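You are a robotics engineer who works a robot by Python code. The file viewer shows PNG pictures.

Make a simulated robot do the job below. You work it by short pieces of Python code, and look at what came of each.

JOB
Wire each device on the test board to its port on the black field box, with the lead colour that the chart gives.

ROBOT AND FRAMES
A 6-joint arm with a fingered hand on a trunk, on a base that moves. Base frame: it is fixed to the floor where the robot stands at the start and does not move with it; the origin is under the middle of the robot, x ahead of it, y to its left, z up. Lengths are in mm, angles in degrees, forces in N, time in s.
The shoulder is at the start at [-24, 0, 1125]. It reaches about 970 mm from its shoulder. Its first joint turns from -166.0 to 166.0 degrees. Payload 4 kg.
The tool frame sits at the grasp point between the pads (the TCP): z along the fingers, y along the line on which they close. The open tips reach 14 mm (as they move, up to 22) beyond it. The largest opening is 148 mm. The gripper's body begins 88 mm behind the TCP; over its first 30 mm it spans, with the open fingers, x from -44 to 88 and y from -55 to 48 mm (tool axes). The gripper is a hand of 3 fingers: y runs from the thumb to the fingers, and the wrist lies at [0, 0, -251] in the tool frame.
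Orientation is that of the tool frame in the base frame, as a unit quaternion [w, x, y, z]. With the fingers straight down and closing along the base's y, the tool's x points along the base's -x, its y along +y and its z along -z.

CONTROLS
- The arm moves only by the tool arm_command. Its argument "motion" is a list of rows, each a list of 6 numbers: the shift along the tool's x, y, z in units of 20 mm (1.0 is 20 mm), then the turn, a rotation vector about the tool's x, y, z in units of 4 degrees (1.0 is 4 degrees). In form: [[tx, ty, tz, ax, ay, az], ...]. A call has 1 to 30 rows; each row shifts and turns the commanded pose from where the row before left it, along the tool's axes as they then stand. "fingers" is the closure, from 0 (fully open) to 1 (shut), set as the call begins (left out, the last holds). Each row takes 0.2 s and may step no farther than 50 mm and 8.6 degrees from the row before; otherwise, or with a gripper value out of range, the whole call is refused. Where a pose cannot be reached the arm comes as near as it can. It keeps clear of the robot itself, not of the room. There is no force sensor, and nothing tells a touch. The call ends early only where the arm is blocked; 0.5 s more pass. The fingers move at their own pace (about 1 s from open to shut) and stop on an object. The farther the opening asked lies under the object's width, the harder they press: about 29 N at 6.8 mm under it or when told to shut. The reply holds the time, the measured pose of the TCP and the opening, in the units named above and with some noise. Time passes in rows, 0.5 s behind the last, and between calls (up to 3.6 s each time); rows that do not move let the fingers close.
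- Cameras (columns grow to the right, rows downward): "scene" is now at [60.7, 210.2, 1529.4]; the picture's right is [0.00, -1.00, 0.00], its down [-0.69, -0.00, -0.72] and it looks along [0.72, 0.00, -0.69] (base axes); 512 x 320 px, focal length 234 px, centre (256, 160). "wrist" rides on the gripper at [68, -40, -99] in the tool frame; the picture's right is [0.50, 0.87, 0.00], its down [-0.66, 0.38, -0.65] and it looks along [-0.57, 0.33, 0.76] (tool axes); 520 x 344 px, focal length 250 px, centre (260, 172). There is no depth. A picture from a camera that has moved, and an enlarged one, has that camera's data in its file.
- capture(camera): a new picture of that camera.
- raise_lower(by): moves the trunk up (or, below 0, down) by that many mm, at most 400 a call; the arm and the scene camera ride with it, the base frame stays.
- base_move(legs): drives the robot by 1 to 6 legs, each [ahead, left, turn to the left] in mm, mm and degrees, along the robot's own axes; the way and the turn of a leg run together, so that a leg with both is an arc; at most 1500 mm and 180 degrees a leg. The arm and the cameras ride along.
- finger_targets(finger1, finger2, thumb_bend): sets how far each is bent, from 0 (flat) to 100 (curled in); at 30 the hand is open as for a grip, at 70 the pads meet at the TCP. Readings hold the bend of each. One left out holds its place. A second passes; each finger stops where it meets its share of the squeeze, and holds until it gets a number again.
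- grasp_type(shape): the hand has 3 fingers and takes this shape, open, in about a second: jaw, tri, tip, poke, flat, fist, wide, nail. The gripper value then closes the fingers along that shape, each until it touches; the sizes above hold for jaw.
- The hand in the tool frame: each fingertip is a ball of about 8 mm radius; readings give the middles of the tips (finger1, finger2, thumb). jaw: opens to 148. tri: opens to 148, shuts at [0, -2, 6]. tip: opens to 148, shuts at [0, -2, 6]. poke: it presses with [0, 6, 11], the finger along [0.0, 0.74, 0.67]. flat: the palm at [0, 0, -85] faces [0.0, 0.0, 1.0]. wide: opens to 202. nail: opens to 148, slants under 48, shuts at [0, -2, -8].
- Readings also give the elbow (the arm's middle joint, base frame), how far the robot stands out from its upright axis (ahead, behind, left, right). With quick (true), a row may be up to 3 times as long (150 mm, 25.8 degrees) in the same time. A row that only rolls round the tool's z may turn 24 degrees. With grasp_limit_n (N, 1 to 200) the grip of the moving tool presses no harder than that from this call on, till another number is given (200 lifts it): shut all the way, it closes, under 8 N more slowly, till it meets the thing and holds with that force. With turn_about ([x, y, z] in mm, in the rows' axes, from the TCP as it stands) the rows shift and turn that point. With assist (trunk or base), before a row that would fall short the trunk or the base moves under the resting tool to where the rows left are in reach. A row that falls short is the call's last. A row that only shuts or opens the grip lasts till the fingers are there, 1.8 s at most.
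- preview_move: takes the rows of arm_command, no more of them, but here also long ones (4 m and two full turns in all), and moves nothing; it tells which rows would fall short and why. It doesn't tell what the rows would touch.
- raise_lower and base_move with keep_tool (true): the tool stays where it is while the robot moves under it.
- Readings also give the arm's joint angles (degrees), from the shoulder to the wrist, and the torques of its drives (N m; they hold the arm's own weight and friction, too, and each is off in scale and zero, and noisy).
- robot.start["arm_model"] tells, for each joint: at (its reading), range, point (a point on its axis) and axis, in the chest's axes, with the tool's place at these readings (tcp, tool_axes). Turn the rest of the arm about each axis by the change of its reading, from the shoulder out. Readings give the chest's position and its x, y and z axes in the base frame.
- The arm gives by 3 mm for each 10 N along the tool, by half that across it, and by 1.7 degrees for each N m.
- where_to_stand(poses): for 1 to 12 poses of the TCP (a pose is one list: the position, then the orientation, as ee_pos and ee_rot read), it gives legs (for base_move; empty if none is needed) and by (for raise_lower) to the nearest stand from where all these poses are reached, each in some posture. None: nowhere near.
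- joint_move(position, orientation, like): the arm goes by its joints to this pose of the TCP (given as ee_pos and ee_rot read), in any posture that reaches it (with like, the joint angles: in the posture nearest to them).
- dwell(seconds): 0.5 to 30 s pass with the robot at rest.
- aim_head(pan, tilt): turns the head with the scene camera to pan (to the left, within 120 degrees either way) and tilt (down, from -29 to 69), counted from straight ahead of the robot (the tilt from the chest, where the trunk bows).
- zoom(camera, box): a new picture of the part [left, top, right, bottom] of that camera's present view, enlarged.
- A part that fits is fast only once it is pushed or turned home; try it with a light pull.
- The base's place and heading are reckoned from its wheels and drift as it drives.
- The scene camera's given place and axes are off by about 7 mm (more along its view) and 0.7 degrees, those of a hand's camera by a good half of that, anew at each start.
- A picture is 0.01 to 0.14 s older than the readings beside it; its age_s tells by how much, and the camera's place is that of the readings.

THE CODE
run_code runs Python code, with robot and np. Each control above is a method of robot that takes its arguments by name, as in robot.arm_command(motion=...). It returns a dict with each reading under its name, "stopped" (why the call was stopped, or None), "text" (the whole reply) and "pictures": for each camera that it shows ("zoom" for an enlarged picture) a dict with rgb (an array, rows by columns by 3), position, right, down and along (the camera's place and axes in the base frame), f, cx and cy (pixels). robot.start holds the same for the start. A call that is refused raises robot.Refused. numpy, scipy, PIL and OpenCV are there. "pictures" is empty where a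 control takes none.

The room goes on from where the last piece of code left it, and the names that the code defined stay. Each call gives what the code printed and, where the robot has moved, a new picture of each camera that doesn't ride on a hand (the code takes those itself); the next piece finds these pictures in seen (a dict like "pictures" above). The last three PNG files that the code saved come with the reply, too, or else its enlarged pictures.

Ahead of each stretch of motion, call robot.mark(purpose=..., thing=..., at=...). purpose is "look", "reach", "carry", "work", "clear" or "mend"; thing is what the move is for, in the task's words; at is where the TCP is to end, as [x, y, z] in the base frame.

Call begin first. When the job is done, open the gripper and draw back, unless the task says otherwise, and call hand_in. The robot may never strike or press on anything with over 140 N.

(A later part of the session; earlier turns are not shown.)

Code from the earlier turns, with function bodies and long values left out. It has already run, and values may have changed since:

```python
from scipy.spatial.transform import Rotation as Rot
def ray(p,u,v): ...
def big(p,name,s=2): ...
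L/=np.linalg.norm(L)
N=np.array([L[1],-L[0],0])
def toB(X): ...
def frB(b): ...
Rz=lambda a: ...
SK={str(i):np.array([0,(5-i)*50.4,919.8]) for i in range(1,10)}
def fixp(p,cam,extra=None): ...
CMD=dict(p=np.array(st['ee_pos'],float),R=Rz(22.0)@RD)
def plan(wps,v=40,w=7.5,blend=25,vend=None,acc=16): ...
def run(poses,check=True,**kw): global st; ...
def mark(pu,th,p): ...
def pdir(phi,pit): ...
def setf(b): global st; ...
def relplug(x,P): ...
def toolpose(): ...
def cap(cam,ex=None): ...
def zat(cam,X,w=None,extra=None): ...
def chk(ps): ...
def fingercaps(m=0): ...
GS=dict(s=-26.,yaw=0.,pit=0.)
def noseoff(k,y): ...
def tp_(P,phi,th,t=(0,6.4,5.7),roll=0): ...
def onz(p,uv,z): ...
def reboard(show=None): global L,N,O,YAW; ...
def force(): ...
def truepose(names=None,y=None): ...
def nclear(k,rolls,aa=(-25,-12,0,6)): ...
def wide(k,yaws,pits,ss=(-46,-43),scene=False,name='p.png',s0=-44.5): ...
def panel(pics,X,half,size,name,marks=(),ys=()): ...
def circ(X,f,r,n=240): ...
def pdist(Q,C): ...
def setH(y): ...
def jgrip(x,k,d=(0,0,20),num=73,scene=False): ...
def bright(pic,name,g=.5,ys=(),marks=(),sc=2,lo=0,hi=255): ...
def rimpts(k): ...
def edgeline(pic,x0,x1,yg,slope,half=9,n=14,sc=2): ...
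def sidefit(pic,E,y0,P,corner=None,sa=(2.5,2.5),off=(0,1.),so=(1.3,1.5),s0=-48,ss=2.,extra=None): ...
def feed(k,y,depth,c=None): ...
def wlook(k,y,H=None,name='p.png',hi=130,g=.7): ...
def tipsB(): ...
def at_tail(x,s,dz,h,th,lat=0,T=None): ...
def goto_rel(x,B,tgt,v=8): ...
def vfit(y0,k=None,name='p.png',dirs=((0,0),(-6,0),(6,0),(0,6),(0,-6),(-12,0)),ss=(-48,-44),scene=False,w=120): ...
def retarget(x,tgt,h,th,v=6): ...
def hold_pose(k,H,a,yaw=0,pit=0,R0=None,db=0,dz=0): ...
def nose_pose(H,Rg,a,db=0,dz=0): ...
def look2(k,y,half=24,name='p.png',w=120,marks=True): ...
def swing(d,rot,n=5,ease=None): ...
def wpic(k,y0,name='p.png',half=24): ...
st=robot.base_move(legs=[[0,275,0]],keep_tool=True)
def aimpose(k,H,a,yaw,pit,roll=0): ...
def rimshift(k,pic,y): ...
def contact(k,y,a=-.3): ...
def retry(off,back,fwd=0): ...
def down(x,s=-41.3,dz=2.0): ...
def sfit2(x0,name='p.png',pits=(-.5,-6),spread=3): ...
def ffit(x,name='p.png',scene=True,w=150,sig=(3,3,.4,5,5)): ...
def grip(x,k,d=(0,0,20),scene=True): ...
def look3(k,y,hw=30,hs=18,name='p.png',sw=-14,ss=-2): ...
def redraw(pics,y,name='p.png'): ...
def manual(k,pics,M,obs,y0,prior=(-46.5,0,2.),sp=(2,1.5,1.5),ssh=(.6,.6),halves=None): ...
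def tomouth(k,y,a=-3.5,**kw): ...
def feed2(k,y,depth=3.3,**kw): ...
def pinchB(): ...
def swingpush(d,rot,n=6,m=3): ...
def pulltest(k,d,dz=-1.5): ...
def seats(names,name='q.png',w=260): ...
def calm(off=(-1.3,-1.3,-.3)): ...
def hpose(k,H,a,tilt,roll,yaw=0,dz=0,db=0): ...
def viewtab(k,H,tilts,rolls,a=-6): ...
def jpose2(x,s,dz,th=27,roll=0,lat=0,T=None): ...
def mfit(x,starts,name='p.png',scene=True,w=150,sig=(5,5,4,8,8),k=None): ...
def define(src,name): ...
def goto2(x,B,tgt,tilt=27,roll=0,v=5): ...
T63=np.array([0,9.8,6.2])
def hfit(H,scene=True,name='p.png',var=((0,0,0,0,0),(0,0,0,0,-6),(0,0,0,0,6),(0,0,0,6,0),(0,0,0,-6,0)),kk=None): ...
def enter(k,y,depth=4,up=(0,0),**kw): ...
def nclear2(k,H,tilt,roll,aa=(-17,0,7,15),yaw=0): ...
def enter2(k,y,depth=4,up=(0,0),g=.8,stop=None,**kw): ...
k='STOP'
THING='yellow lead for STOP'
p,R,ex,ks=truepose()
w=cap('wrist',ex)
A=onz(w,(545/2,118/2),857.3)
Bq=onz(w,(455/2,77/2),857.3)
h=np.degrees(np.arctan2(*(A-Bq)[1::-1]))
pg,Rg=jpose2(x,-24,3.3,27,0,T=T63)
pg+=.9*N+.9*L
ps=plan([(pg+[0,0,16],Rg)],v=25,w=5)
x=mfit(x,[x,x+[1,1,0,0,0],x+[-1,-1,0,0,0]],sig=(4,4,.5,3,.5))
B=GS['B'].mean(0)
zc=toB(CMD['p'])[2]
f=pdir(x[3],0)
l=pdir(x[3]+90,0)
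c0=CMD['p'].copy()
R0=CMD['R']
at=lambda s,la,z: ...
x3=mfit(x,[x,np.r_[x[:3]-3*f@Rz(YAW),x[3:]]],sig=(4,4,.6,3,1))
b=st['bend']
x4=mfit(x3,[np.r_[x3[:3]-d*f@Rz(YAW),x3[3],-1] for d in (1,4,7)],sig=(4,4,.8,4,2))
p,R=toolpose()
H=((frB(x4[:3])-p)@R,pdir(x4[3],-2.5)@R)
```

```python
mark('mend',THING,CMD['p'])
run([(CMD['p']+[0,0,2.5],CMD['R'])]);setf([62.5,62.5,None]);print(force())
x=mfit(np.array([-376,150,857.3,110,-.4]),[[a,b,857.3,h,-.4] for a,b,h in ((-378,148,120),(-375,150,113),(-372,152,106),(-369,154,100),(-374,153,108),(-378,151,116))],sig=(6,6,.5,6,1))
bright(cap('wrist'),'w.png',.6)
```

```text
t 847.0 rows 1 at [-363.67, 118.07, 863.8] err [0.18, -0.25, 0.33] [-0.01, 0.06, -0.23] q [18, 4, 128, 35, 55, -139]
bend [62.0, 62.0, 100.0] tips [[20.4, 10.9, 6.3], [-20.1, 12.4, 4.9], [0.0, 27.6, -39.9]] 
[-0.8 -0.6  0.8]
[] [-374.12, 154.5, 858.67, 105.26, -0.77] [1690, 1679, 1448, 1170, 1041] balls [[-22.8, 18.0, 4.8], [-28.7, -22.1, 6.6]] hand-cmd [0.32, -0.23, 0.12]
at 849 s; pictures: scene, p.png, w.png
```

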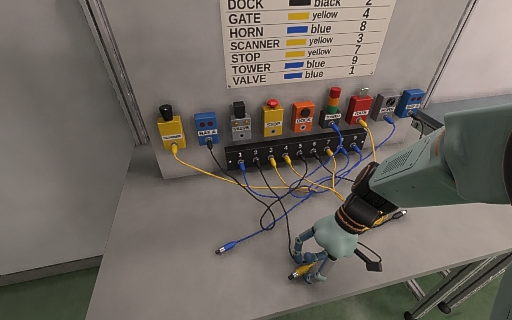

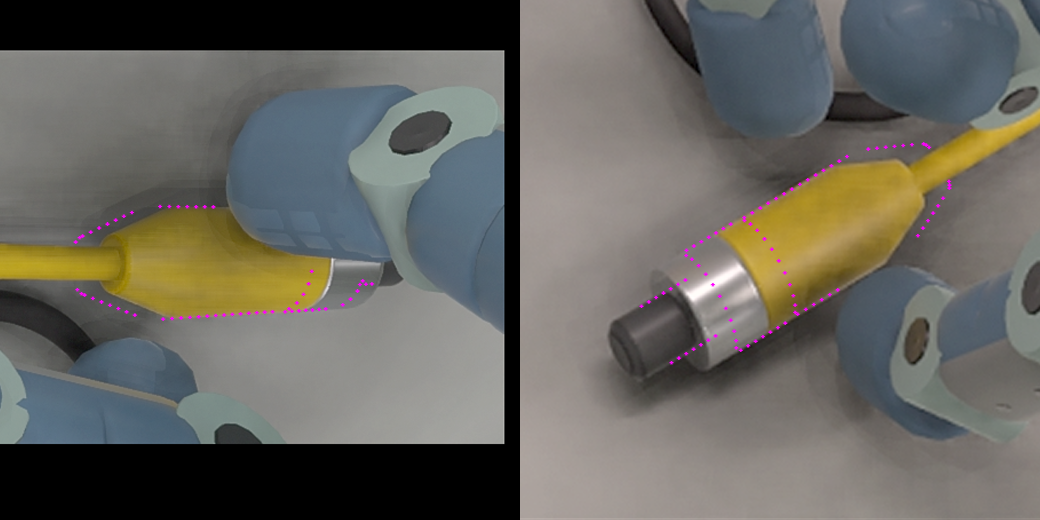

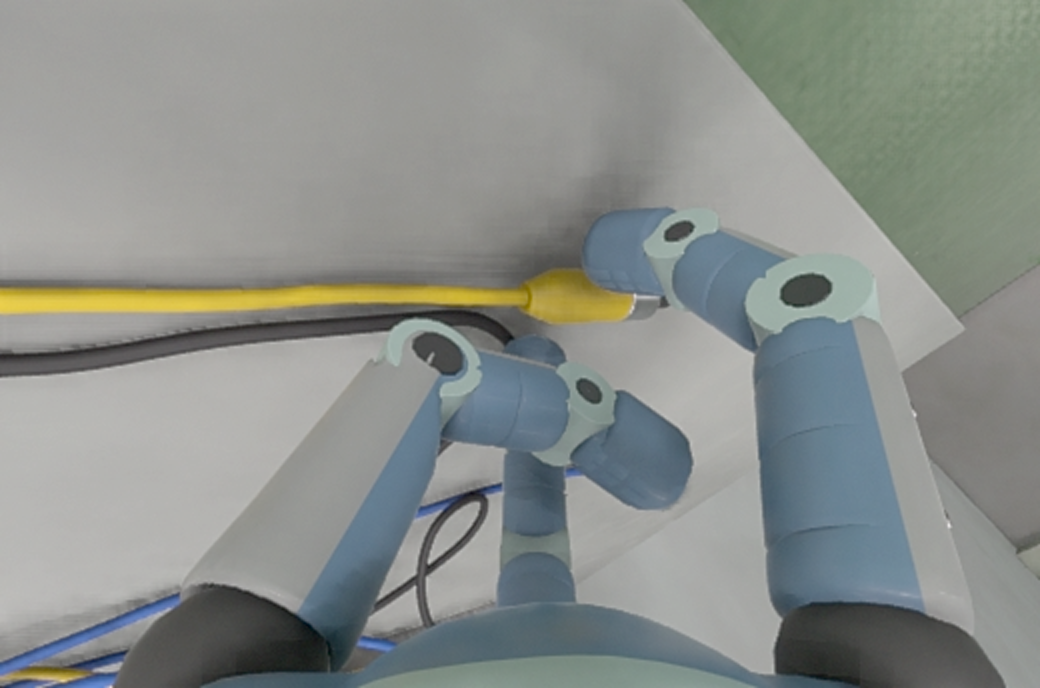

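```python
x=np.r_[x[:3]+4.5*pdir(x[3],0)@Rz(YAW)+[0,0,-1.2],x[3:]]
x=mfit(x,[x,x+[1,0,0,0,0]],sig=(4,4,.5,4,1))
p,R,ex,ks=truepose();w=cap('wrist',ex)
for uv in [(350,325),(440,316),(480,322),(505,343)]:
    P=onz(w,(uv[0]/2,uv[1]/2),852.5);print(relplug(x,frB(P)).round(1))
s=zat('scene',frB(x[:3])-30*pdir(x[3],0),64);bright(s,'p1.png',.6);print(toB(CMD['p']))
```

```text
[] [-375.27, 159.2, 858.39, 105.07, -0.77] [4376, 4374] balls [[-27.7, 18.0, 5.0], [-33.4, -22.1, 6.8]] hand-cmd [0.32, -0.23, 0.12]
[-85.7 -15.   -7. ]
[-62.5 -12.9  -6.7]
[-49.3 -16.1  -6.6]
[-36.9 -26.3  -6.4]
[-364.2  117.7  864.3]
at 849 s; pictures: p.png, p1.png
```

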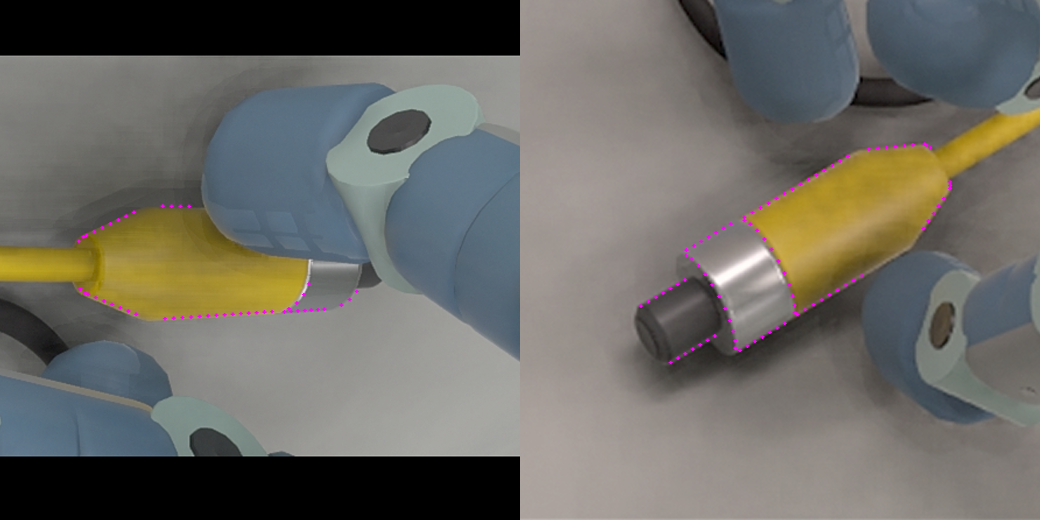

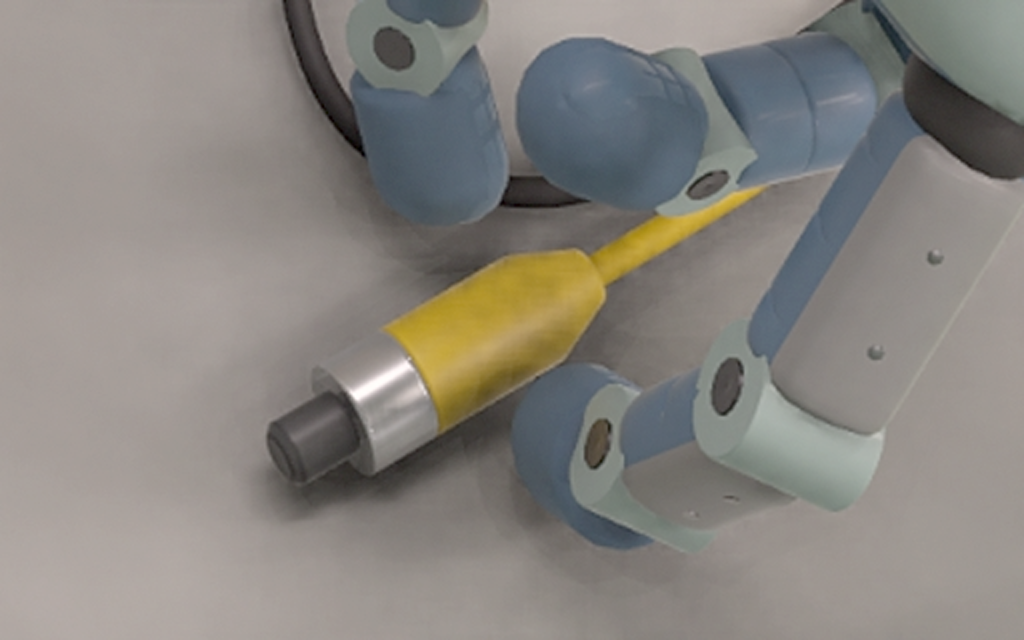

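```python
B=GS['B'].mean(0);zc=toB(CMD['p'])[2];GS['tq']=np.array(st['joint torques'])
goto2(x,B,(-24,0,B[2]-(zc-862.5)),v=6)
x3=mfit(x,[x,x+[0,1,0,0,0]],sig=(4,4,.6,3,1),name='p1.png');B=GS['B'].mean(0)
if abs(B[1])<1.6:
    setf([66.5,66.5,None]);print(force())
    f=pdir(x3[3],0);x4=mfit(x3,[np.r_[x3[:3]-d*f@Rz(YAW),x3[3],-1] for d in (0,2,4)],sig=(4,4,.8,4,2))
```

```text
t 850.1 rows 4 at [-367.32, 123.2, 860.7] err [-0.87, -1.2, -1.31] [-0.06, 0.18, 0.0] q [16, 6, 125, 32, 57, -143]
F [-0.3 -0.3  0.8] [[20.4, 10.9, 6.3], [-20.1, 12.4, 4.9], [0.3, 27.8, -38.5]] [62.0, 62.0, 100.0]
[] [-374.72, 158.99, 856.76, 105.15, 1.21] [3948, 3942] balls [[-24.4, 22.2, 4.3], [-23.8, -18.3, 6.0]] hand-cmd [-0.87, -1.2, -1.31]
at 850 s; pictures: scene, p1.png
```

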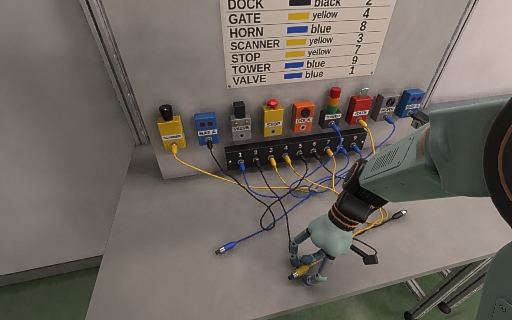

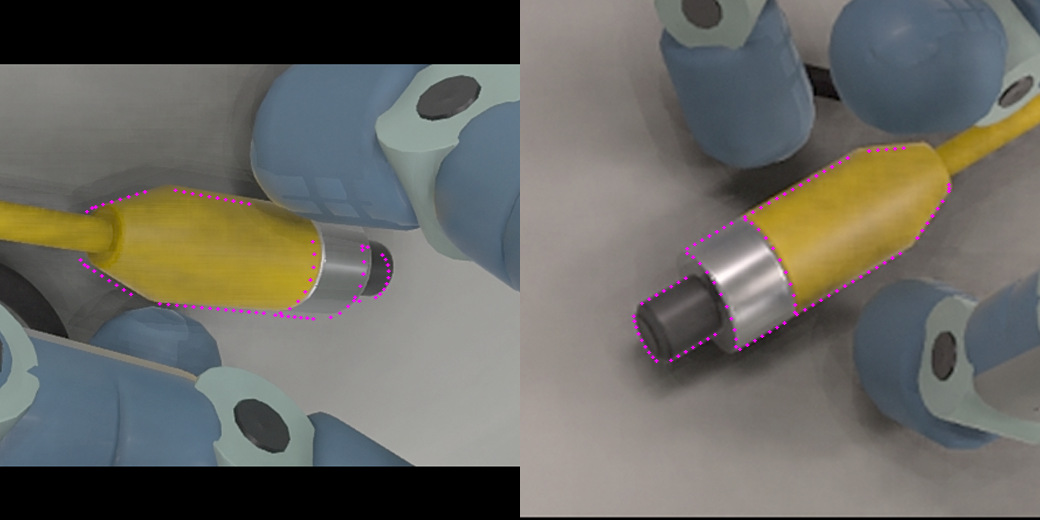

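```python
f=pdir(x3[3],0);l=pdir(x3[3]+90,0)
run([(CMD['p']-1.2*l,CMD['R'])])
setf([66.5,66.5,None]);print(force())
x4=mfit(x3,[np.r_[x3[:3]-d*f@Rz(YAW),x3[3],-1] for d in (0,2,4)],sig=(4,4,.8,4,2))
```

```text
t 850.6 rows 1 at [-365.58, 123.25, 861.2] err [-0.84, -0.66, -0.89] [-0.12, 0.17, -0.07] q [16, 6, 125, 32, 57, -143]
bend [67.0, 66.0, 100.0] tips [[13.5, 5.9, 5.2], [-14.5, 7.5, 5.8], [0.3, 27.8, -38.5]] 
[ 0.8 -1.5 -5. ]
[] [-376.21, 157.1, 856.48, 109.94, 0.0] [3743, 3738, 3737] balls [[-26.8, 14.3, 4.3], [-27.5, -13.8, 4.5]] hand-cmd [-0.74, -0.97, 0.32]
at 852 s; pictures: scene, p.png
```

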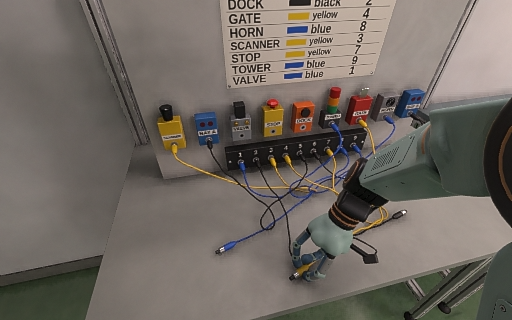

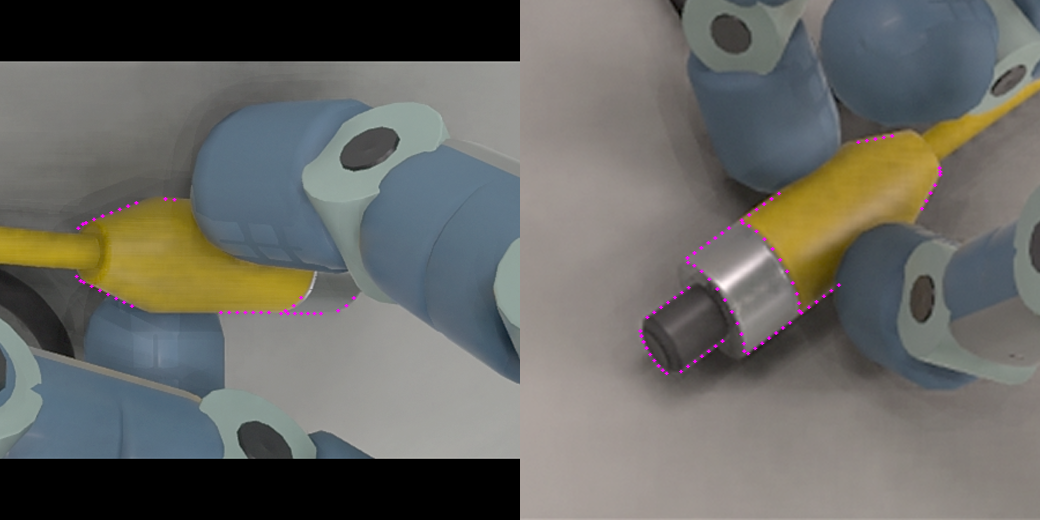

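```python
mark('carry',THING,frB(SK[k]+[-55,0,0]))
run([(CMD['p']+[0,0,1.8],CMD['R'])]);print(force())
setf([100,100,None]);print(force())
f=pdir(x4[3],0);x5=mfit(x4,[np.r_[x4[:3]-d*f@Rz(YAW)+[0,0,1],x4[3]+h,-1] for d in (2,5) for h in (-4,0,5)],sig=(4,4,1.5,4,3))
p,R=toolpose();H=((frB(x5[:3])-p)@R,pdir(x5[3],x5[4]-1)@R);print(H)
```

```text
t 852.4 rows 1 at [-363.98, 124.01, 862.6] err [0.18, -1.16, -0.78] [-0.08, 0.19, -0.11] q [16, 5, 125, 31, 58, -142]
[-0.1 -0.6  1.3]
bend [67.0, 70.0, 100.0] tips [[13.8, 3.6, 4.9], [-11.3, 2.0, 4.5], [1.2, 28.3, -38.6]] 
[-0.  -0.   0.1]
[] [-373.93, 152.68, 856.37, 102.59, -2.47] [1667, 1430, 1124, 1067, 1040] balls [[-26.4, 11.3, 3.4], [-27.0, -13.8, 2.9]] hand-cmd [0.25, -1.28, -0.66]
(array([ 1.4, 24.5, 20.6]), array([-0. ,  0.9,  0.5]))
at 854 s; pictures: scene, p.png
```

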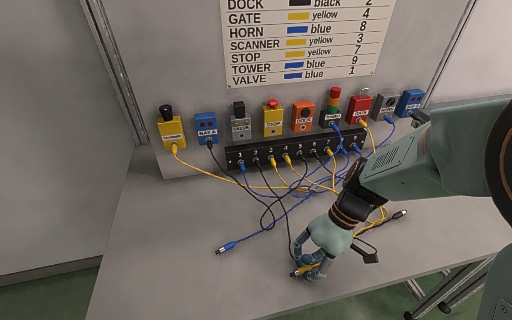

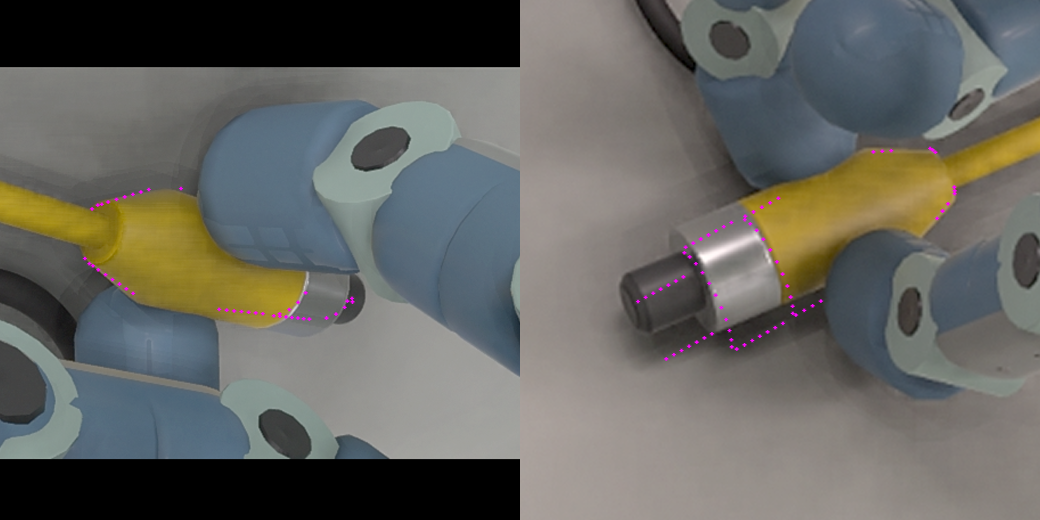

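```python
x5=mfit(x5,[[x5[0]+a,x5[1]+1,858.3,h,-1] for a in (2,3.5) for h in (94,97)],sig=(4,4,1.5,4,3))
p,R=toolpose();H=((frB(x5[:3])-p)@R,pdir(x5[3],x5[4]-1)@R);print(H,np.degrees(np.arcsin(H[1][0])))
```

```text
[] [-370.6, 153.22, 856.8, 97.68, -1.69] [3648, 3648, 3648, 3647] balls [[-27.3, 12.4, 3.3], [-25.7, -12.7, 2.9]] hand-cmd [0.25, -1.28, -0.66]
(array([-2. , 24.4, 20. ]), array([-0.1,  0.9,  0.5])) -7.286734141765914
at 854 s; pictures: p.png
```

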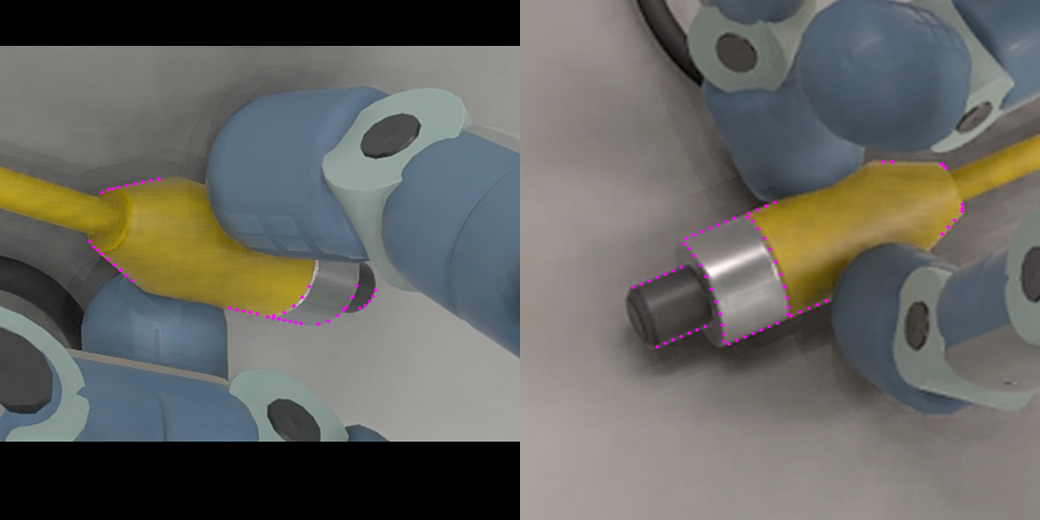

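```python
TJ=np.array(st['fingertips'])[:2].mean(0)
p1,R1=hpose(k,H,-18,26,-1,yaw=4);mark('carry',THING,p1)
P0_=toB(CMD['p']+CMD['R']@TJ)
via=[(P0_+[10,-8,55],92,27,0),((-225,95,1000),35,27,0)]
ps=plan([tp_(P,ph,th,TJ,ro) for P,ph,th,ro in via]+[(p1-35*N+[0,0,2],R1),(p1,R1)],v=36,w=8.3,blend=30);chk(ps);print(len(ps))
run(ps);big(cap('wrist'),'w.png')
y=hfit(H,kk=k,var=[(0,0,d,a,b) for a in (-7,0,7,14) for b,d in ((-6,2),(0,2),(8,3))]);print(y[:3]-SK[k],noseoff(k,y))
pics,M=look3(k,y,hw=40,hs=22,sw=-10,ss=6,name='p1.png')
```

```text
q min [2, -6, 81, 3, 42, -140, 0] max [20, 14, 125, 37, 61, -7, 0]
16
t 857.2 rows 16 at [-60.23, 99.69, 1013.9] err [0.7, -1.32, -0.97] [0.01, 0.13, -0.22] q [2, 15, 81, 3, 47, -7]
['2:22', 'VALVE:30', 0.02] [-22.42, 92.74, 997.92, -11.73, -9.4] [324, 312, 261, 238, 201] balls [[-38.0, 6.8, 11.8], [-36.3, -5.0, 13.0]] hand-cmd [-0.19, -1.45, 0.07]
in hand: yaw -15.1 tilt 35.9 [[7.2, 4.1, 2.1], [-4.7, 3.2, 0.9]] [71.0, 72.0, 100.0]
[-22.4  -7.3 -10.1] [-11.7  -9.5 -11.9]
['2:21', 'VALVE:39', 0.02] ring [-22.37, -7.27, -10.07] [-11.7  -9.4] nose [-11.74, -9.47, -11.87]
at 858 s; pictures: scene, w.png, p.png, p1.png
```

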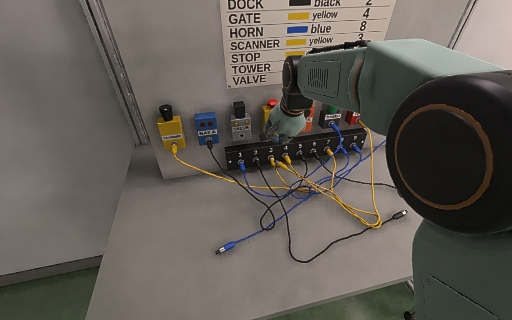

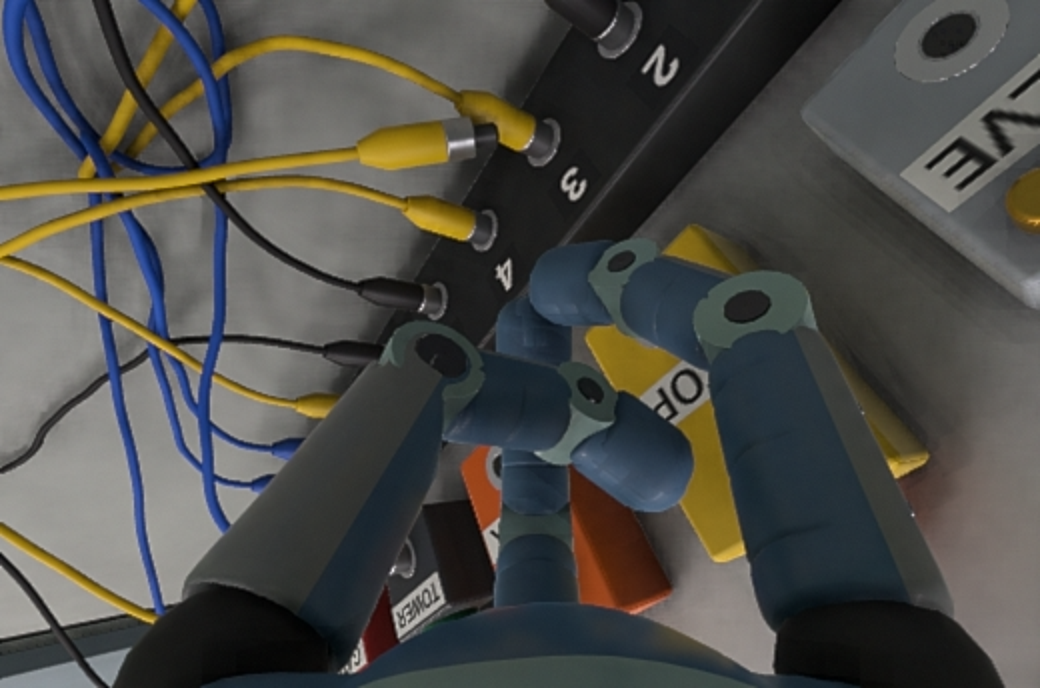

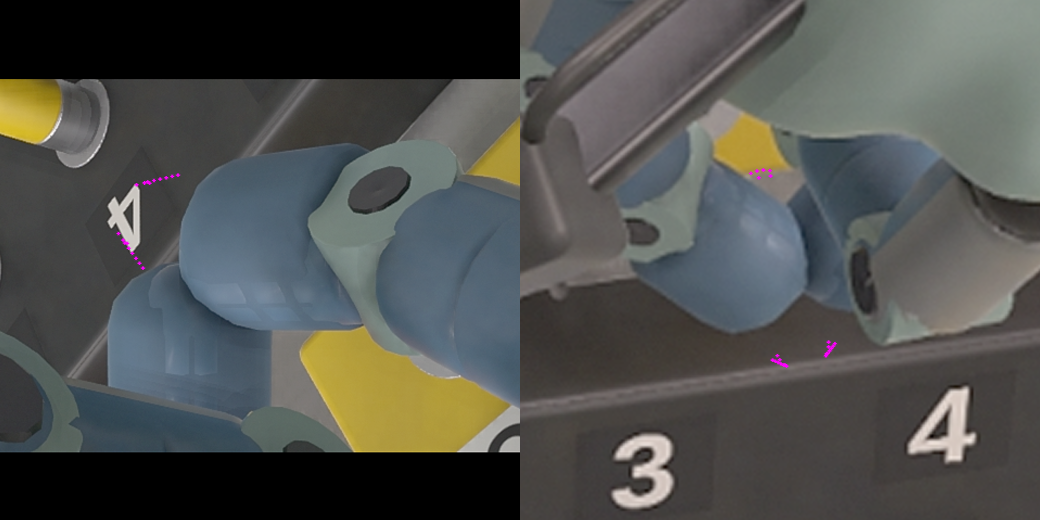

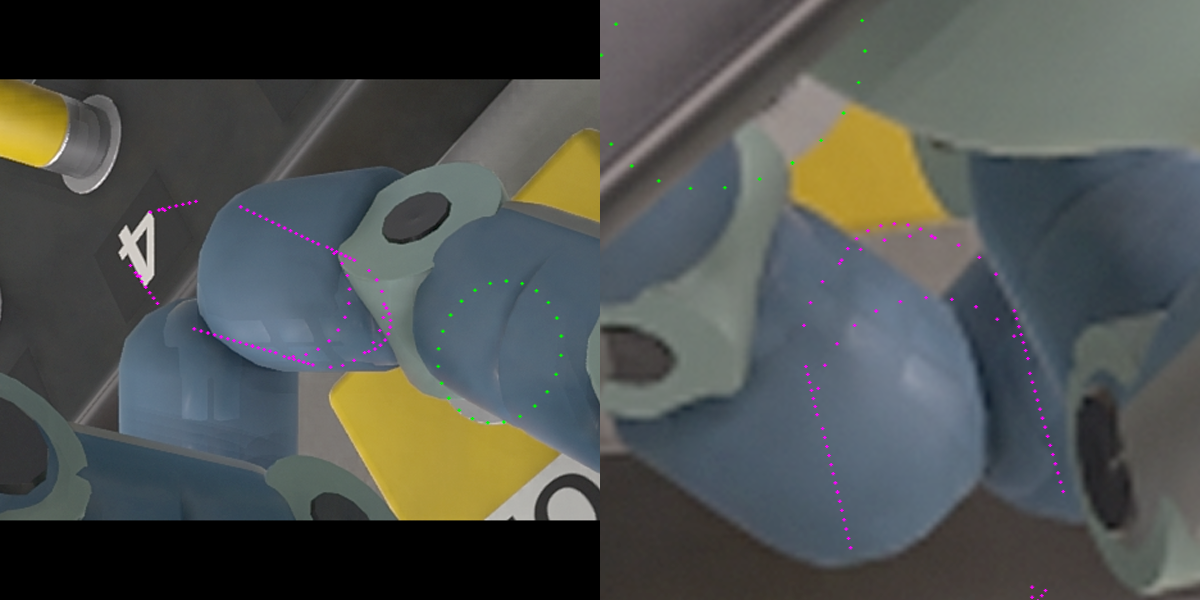

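```python
z=robot.zoom(camera='scene',box=[250,140,410,245])['pictures']['zoom'];bright(z,'p.png',.6,sc=2)
zz=fixp(dict(robot.zoom(camera='scene',box=[260,148,310,182])['pictures']['zoom']),'scene',None);bright(zz,'p1.png',.6,sc=2)
p,R,ex,ks=truepose();w=cap('wrist',ex)
zw=fixp(dict(robot.zoom(camera='wrist',box=[150,25,290,118])['pictures']['zoom']),'wrist',ex);bright(zw,'p2.png',.7,sc=2)
```

```text
at 858 s; pictures: p.png, p1.png, p2.png
```

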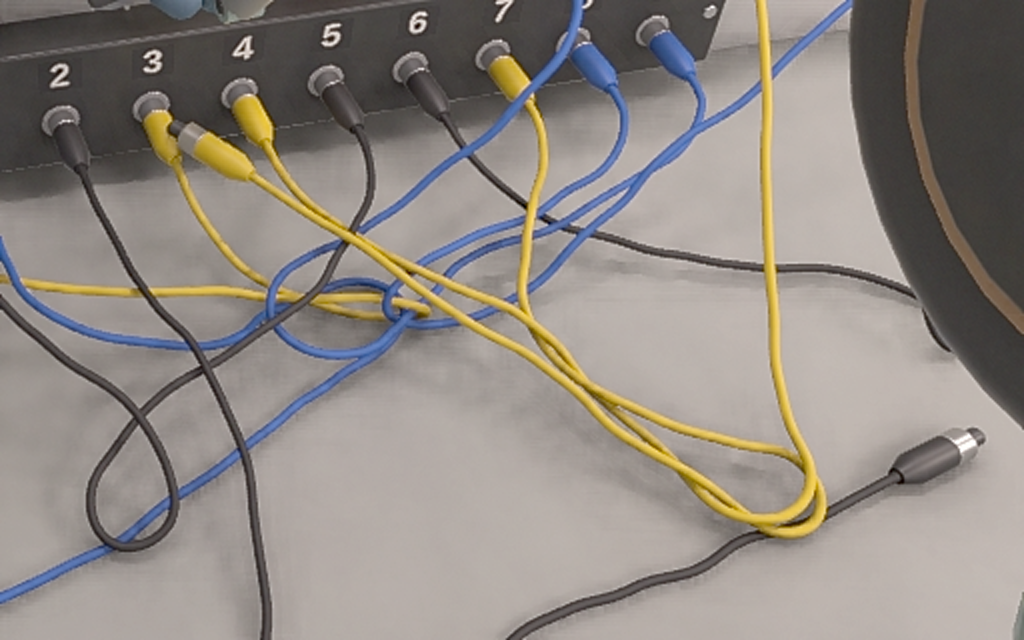

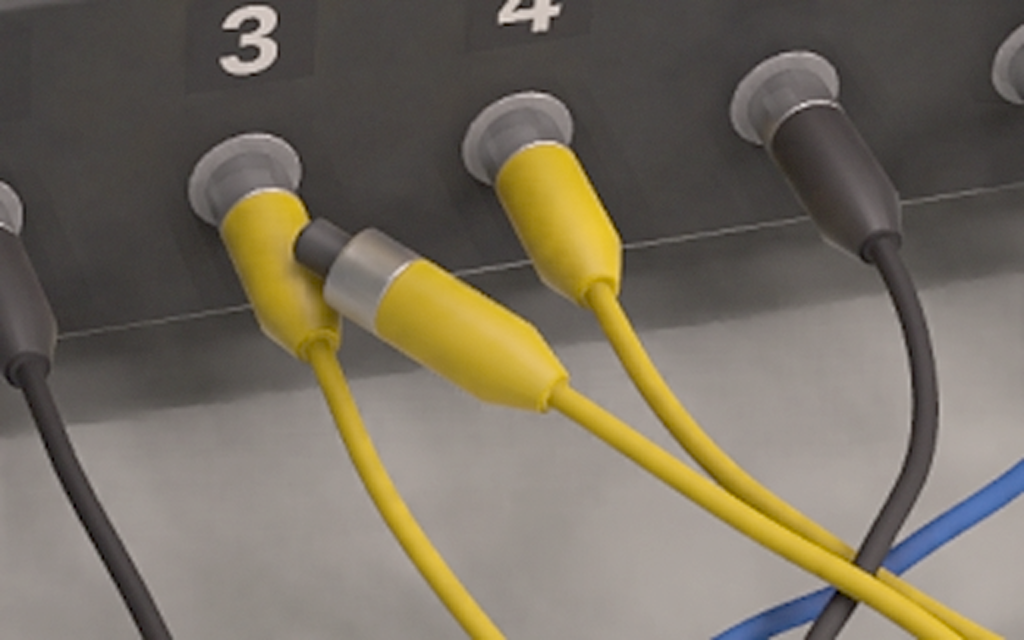

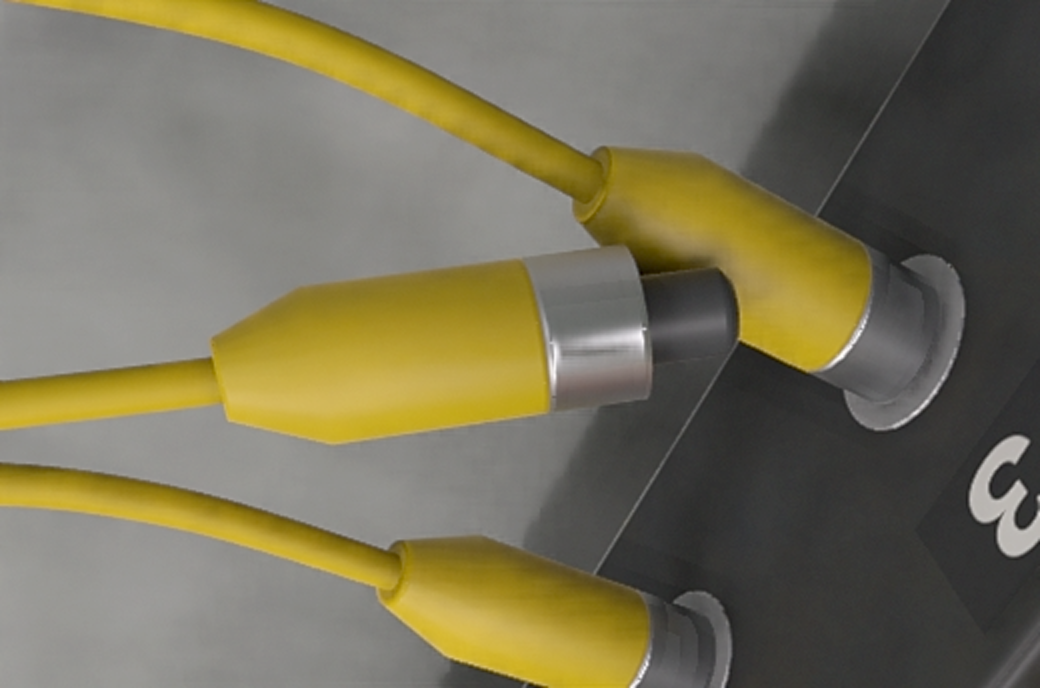

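```python
def tri2(p1,u1,p2,u2):
    o1,d1=ray(p1,*u1);o2,d2=ray(p2,*u2);t=np.linalg.lstsq(np.c_[d1,-d2],o2-o1,rcond=None)[0];a=o1+t[0]*d1;b=o2+t[1]*d2;return toB((a+b)/2),np.linalg.norm(a-b)
A,e1=tri2(zz,(348/2,262/2),zw,(640/2,322/2));Bq,e2=tri2(zz,(555/2,392/2),zw,(218/2,380/2));d=A-Bq;print(A,Bq,e1,e2,np.linalg.norm(d))
x=np.r_[A,np.degrees(np.arctan2(d[1],d[0])),np.degrees(np.arcsin(d[2]/np.linalg.norm(d)))];print(x)
x=mfit(x,[x,x+[1,0,1,0,0],x+[-1,0,-1,0,0]],sig=(4,4,4,6,6),w=90)
```

```text
[-35.1  95.2 911.9] [-72.8  70.  908.7] 0.9235949536376297 0.9895149652828231 45.4141884234271
[-35.1  95.2 911.9  33.7   4. ]
['2:20', 'VALVE:31', 0.02] [-39.35, 96.14, 913.72, 33.41, 3.41] [7162, 7161, 3365] balls [[-2.0, 17.9, 102.4], [-8.9, 8.2, 103.7]] hand-cmd [-0.19, -1.45, 0.08]
at 858 s; pictures: p.png
```

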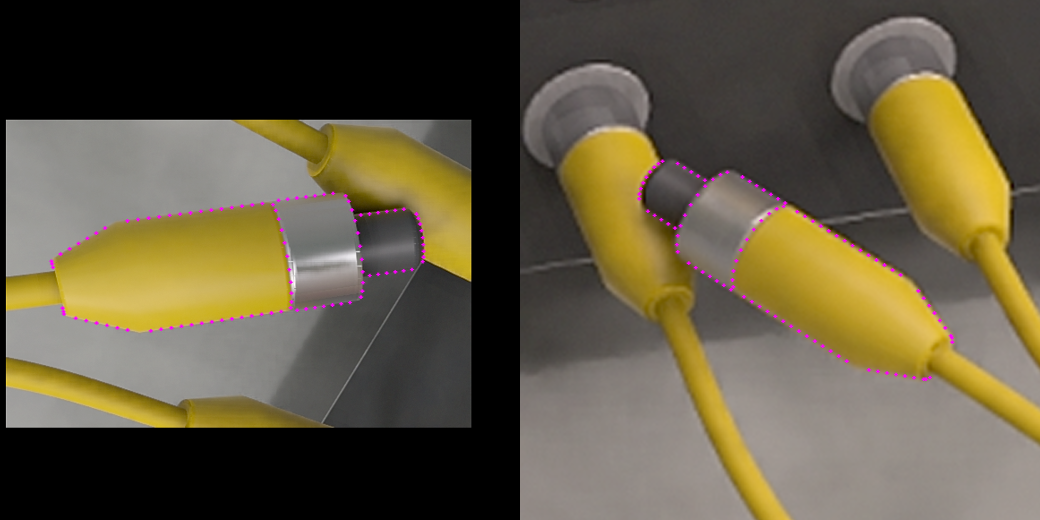

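```python
T62=np.array([0,10.9,6.1])
pg,Rg=jpose2(x,-26,1.2,28.5,0,T=T62);pg+=.2*N+1.2*L+[0,0,.8];mark('mend',THING,pg)
setf([62,62,None])
ps=plan([(pg-10*N+[0,0,60],Rot.from_rotvec([0,0,-.15]).as_matrix()@Rg),(pg+[0,0,22],Rg)],v=18,w=6,blend=15);chk(ps);run(ps);GS['tq']=np.array(st['joint torques'])
x=mfit(x,[x,x+[1,0,1,0,0],x+[-1,0,-1,0,0]],sig=(3,3,3,4,4));print(st['fingertips'])
print('front',max(max(toB(c[0])[0],toB(c[1])[0])+c[2] for c in fingercaps(0)))
```

```text
bend [62.0, 62.0, 100.0] tips [[19.1, 11.2, 6.6], [-20.8, 11.5, 6.0], [1.2, 28.3, -38.6]] 
q min [3, 14, 83, 6, 43, -64, 0] max [12, 20, 89, 32, 45, -14, 0]
t 861.0 rows 7 at [-73.19, 75.15, 934.1] err [-1.59, -0.98, -1.71] [-0.01, 0.16, -0.39] q [12, 20, 88, 32, 45, -64]
[] [-40.76, 96.11, 913.63, 32.52, 1.14] [3388, 3351, 3307] balls [[-25.1, 18.8, 21.0], [-24.8, -21.1, 21.6]] hand-cmd [-1.59, -0.98, -1.71]
[[19.1, 11.2, 6.6], [-20.8, 11.5, 6.0], [0.3, 28.0, -38.6]]
front -25.169495461146106
at 861 s; pictures: scene, p.png
```

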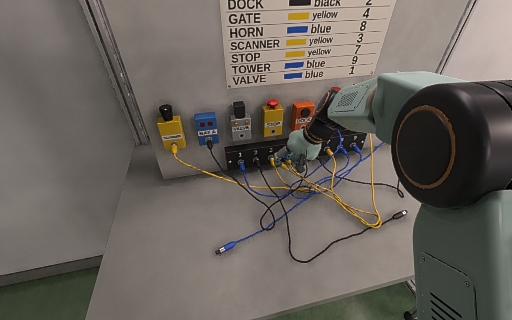

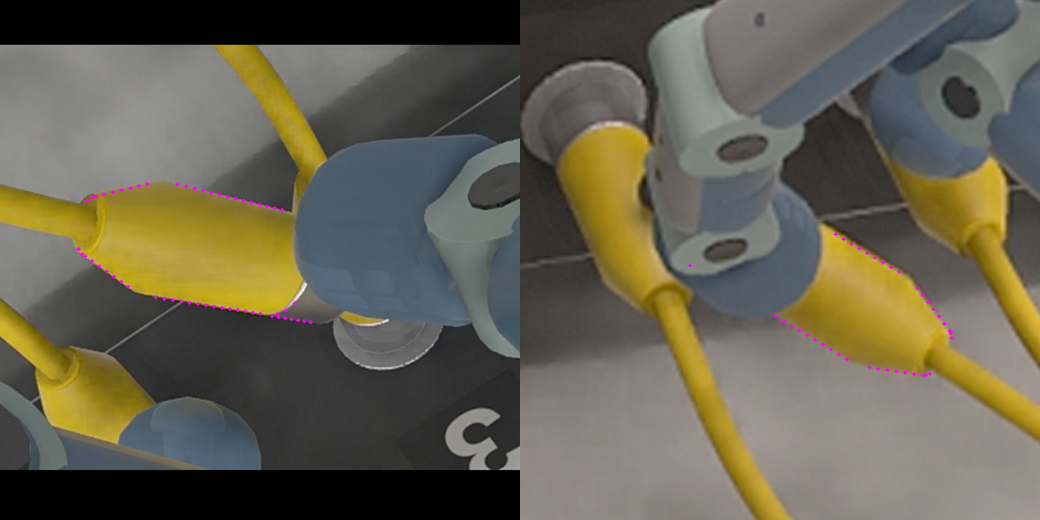

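```python
B=GS['B'].mean(0);f=pdir(x[3],0);l=pdir(x[3]+90,0)
run(plan([(CMD['p']+(-25.5-B[0])*f-(B[1]+.2)*l+[0,0,-8],CMD['R']),(CMD['p']+(-25.5-B[0])*f-(B[1]+.2)*l+[0,0,-19.8],CMD['R'])],v=8,blend=3));print(force())
x3=mfit(x,[x,x+[1,0,0,1,2],x+[-1,0,-1,0,0]],sig=(3,3,3,4,4));print(st['fingertips'])
```

```text
t 862.0 rows 3 at [-73.38, 73.07, 914.3] err [-0.45, -3.48, -1.59] [0.16, 0.19, -0.53] q [12, 21, 89, 33, 42, -66]
[ 0.4  0.5 -0.5]
['1:21', '5:19', 0.02] [-38.27, 95.82, 912.63, 33.72, 3.51] [3421, 3421, 3419] balls [[-27.7, 20.1, 4.1], [-28.2, -19.8, 4.7]] hand-cmd [-0.88, -2.61, -1.05]
[[19.1, 11.2, 6.6], [-20.8, 11.5, 6.0], [0.3, 28.0, -38.6]]
at 862 s; pictures: scene, p.png
```

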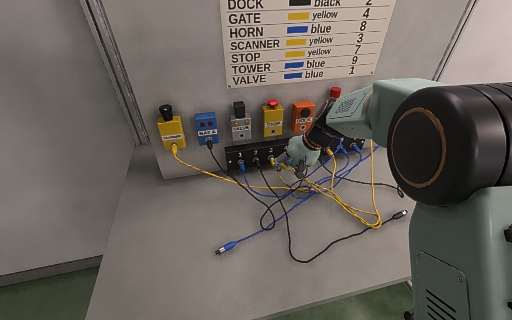

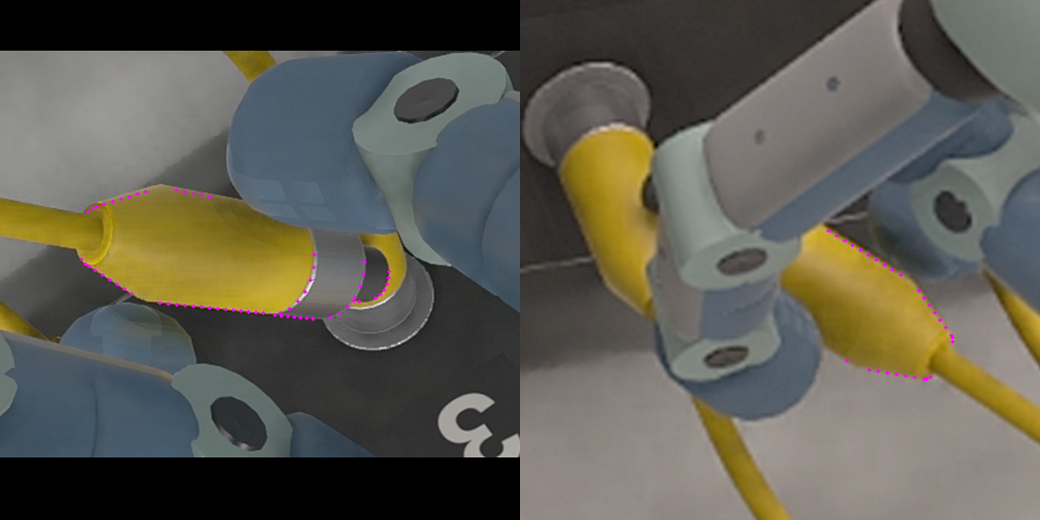

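```python
run([(CMD['p']+2*f+[0,0,-2.0],CMD['R'])]);print(force())
setf([66.5,66.5,None]);print(force())
x4=mfit(x3,[np.r_[x3[:3]-d*f@Rz(YAW)+[0,0,z],x3[3],3] for d in (0,2,4) for z in (0,-1.5)],sig=(3,3,3,4,4))
```

```text
t 862.4 rows 1 at [-69.55, 76.17, 912.9] err [0.69, -1.62, -1.81] [0.15, 0.33, -0.5] q [12, 21, 89, 33, 42, -66]
[-0.   0.2  0.5]
bend [66.0, 66.0, 100.0] tips [[14.3, 7.1, 6.7], [-14.4, 7.5, 5.7], [0.3, 28.0, -38.6]] 
[-0.3  0.2  0.4]
['1:21', '5:20', 0.02] [-38.79, 93.83, 912.06, 30.3, 4.08] [2669, 2669, 2668, 2668, 2667] balls [[-28.0, 15.2, 1.0], [-26.8, -13.5, 1.9]] hand-cmd [-0.21, -2.0, -0.95]
at 864 s; pictures: scene, p.png
```

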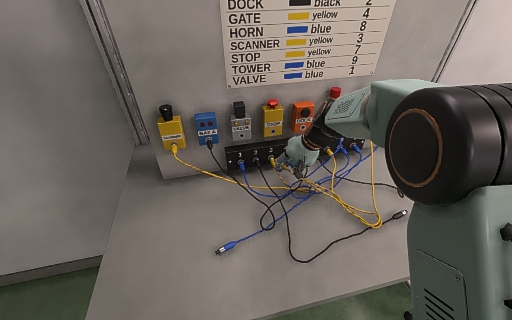

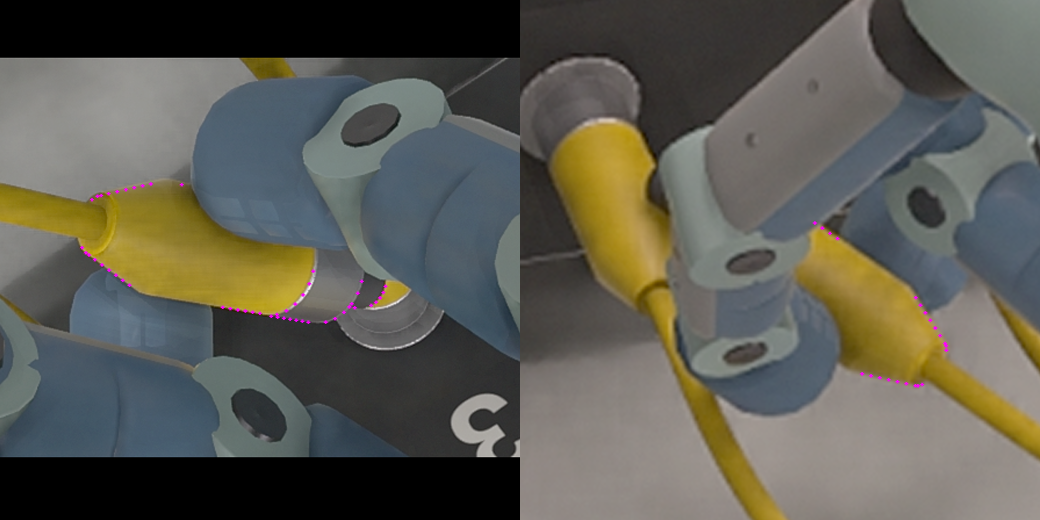

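```python
setf([100,100,None]);print(force())
x5=mfit(x4,[np.r_[x4[:3]-d*f@Rz(YAW),x4[3]+h,pt] for d in (3,6) for h in (-5,0,5) for pt in (0,4)],sig=(4,4,3,6,6))
p,R=toolpose();H=((frB(x5[:3])-p)@R,pdir(x5[3],x5[4])@R);print(H,np.degrees(np.arcsin(H[1][0])),np.degrees(np.arctan2(H[1][2],H[1][1])))
```

```text
bend [68.0, 69.0, 100.0] tips [[11.5, 2.0, 4.8], [-12.5, 1.2, 4.2], [0.3, 28.0, -38.6]] 
[-0.2  0.3  0.4]
['1:19', 0.0] [-45.43, 91.32, 910.06, 29.28, -0.94] [2725, 2687, 2674, 2670, 2659] balls [[-25.7, 10.6, -0.6], [-25.2, -13.4, -0.6]] hand-cmd [0.38, -1.54, -1.44]
(array([-0.6, 24.1, 16.4]), array([-0.1,  0.9,  0.5])) -3.6171027282292303 29.27161195059325
at 865 s; pictures: scene, p.png
```

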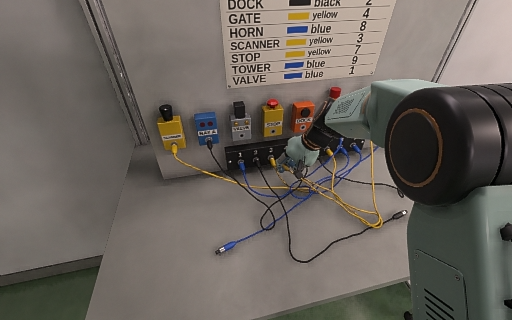

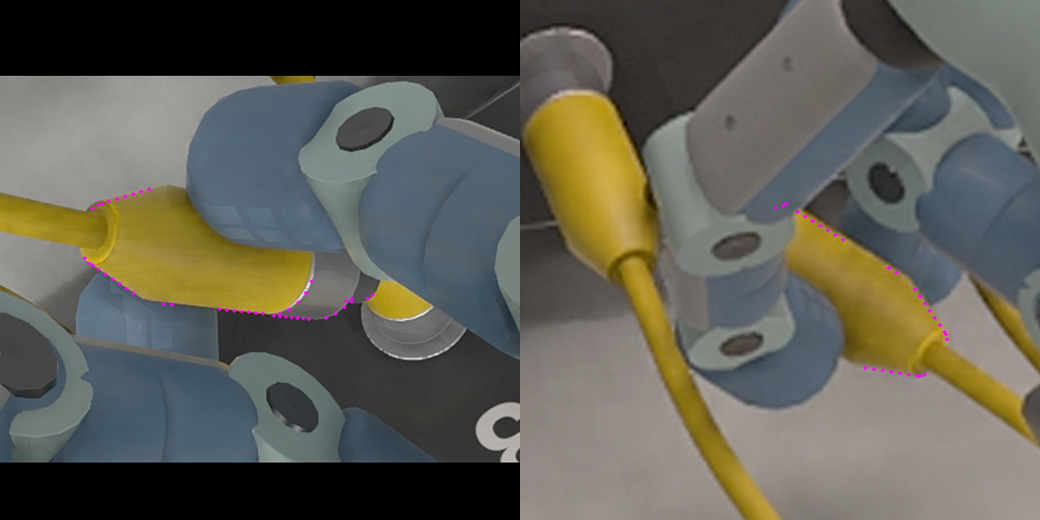

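```python
TJ=np.array(st['fingertips'])[:2].mean(0)
p1,R1=hpose(k,H,-18,26,-1,yaw=0);mark('carry',THING,p1)
P0_=toB(CMD['p']+CMD['R']@TJ)
via=[(P0_+[-4,0,30],28,28,0),((-70,96,995),6,26,-1)]
ps=plan([tp_(P,ph,th,TJ,ro) for P,ph,th,ro in via]+[(p1,R1)],v=16,w=5,blend=15);chk(ps);print(len(ps))
run(ps);big(cap('wrist'),'w.png');print(force())
y=hfit(H,kk=k,var=[(0,0,d,a,b) for a in (-7,0,7,14) for b,d in ((-6,0),(0,0),(8,1),(16,1))]);print(y[:3]-SK[k],noseoff(k,y))
pics,M=look3(k,y,hw=40,hs=22,sw=-10,ss=6,name='p1.png')
```

```text
q min [1, 13, 81, -1, 41, -63, 0] max [11, 20, 89, 32, 47, -1, 0]
9
t 867.5 rows 9 at [-58.88, 100.65, 1010.5] err [-0.56, -0.99, -1.62] [-0.02, -0.05, -0.21] q [1, 15, 81, -1, 46, 0]
[ 1.6 -0.3 -0.3]
['3:19', 0.0] [-27.63, 99.65, 1007.67, -0.96, 1.01] [2186, 2180, 2179, 2179, 2165] balls [[-26.6, 11.7, 0.7], [-26.7, -13.2, 2.3]] hand-cmd [-0.07, -0.94, -1.25]
in hand: yaw -0.8 tilt 25.1 [[11.5, 2.0, 4.8], [-13.4, 2.1, 3.5]] [68.0, 68.0, 100.0]
[-27.6  -0.4  -0.3] [-16.6  -0.5  -0.1]
['3:19', 0.0] ring [-27.58, -0.35, -0.32] [-1.  1.] nose [-16.59, -0.54, -0.13]
at 868 s; pictures: scene, w.png, p.png, p1.png
```

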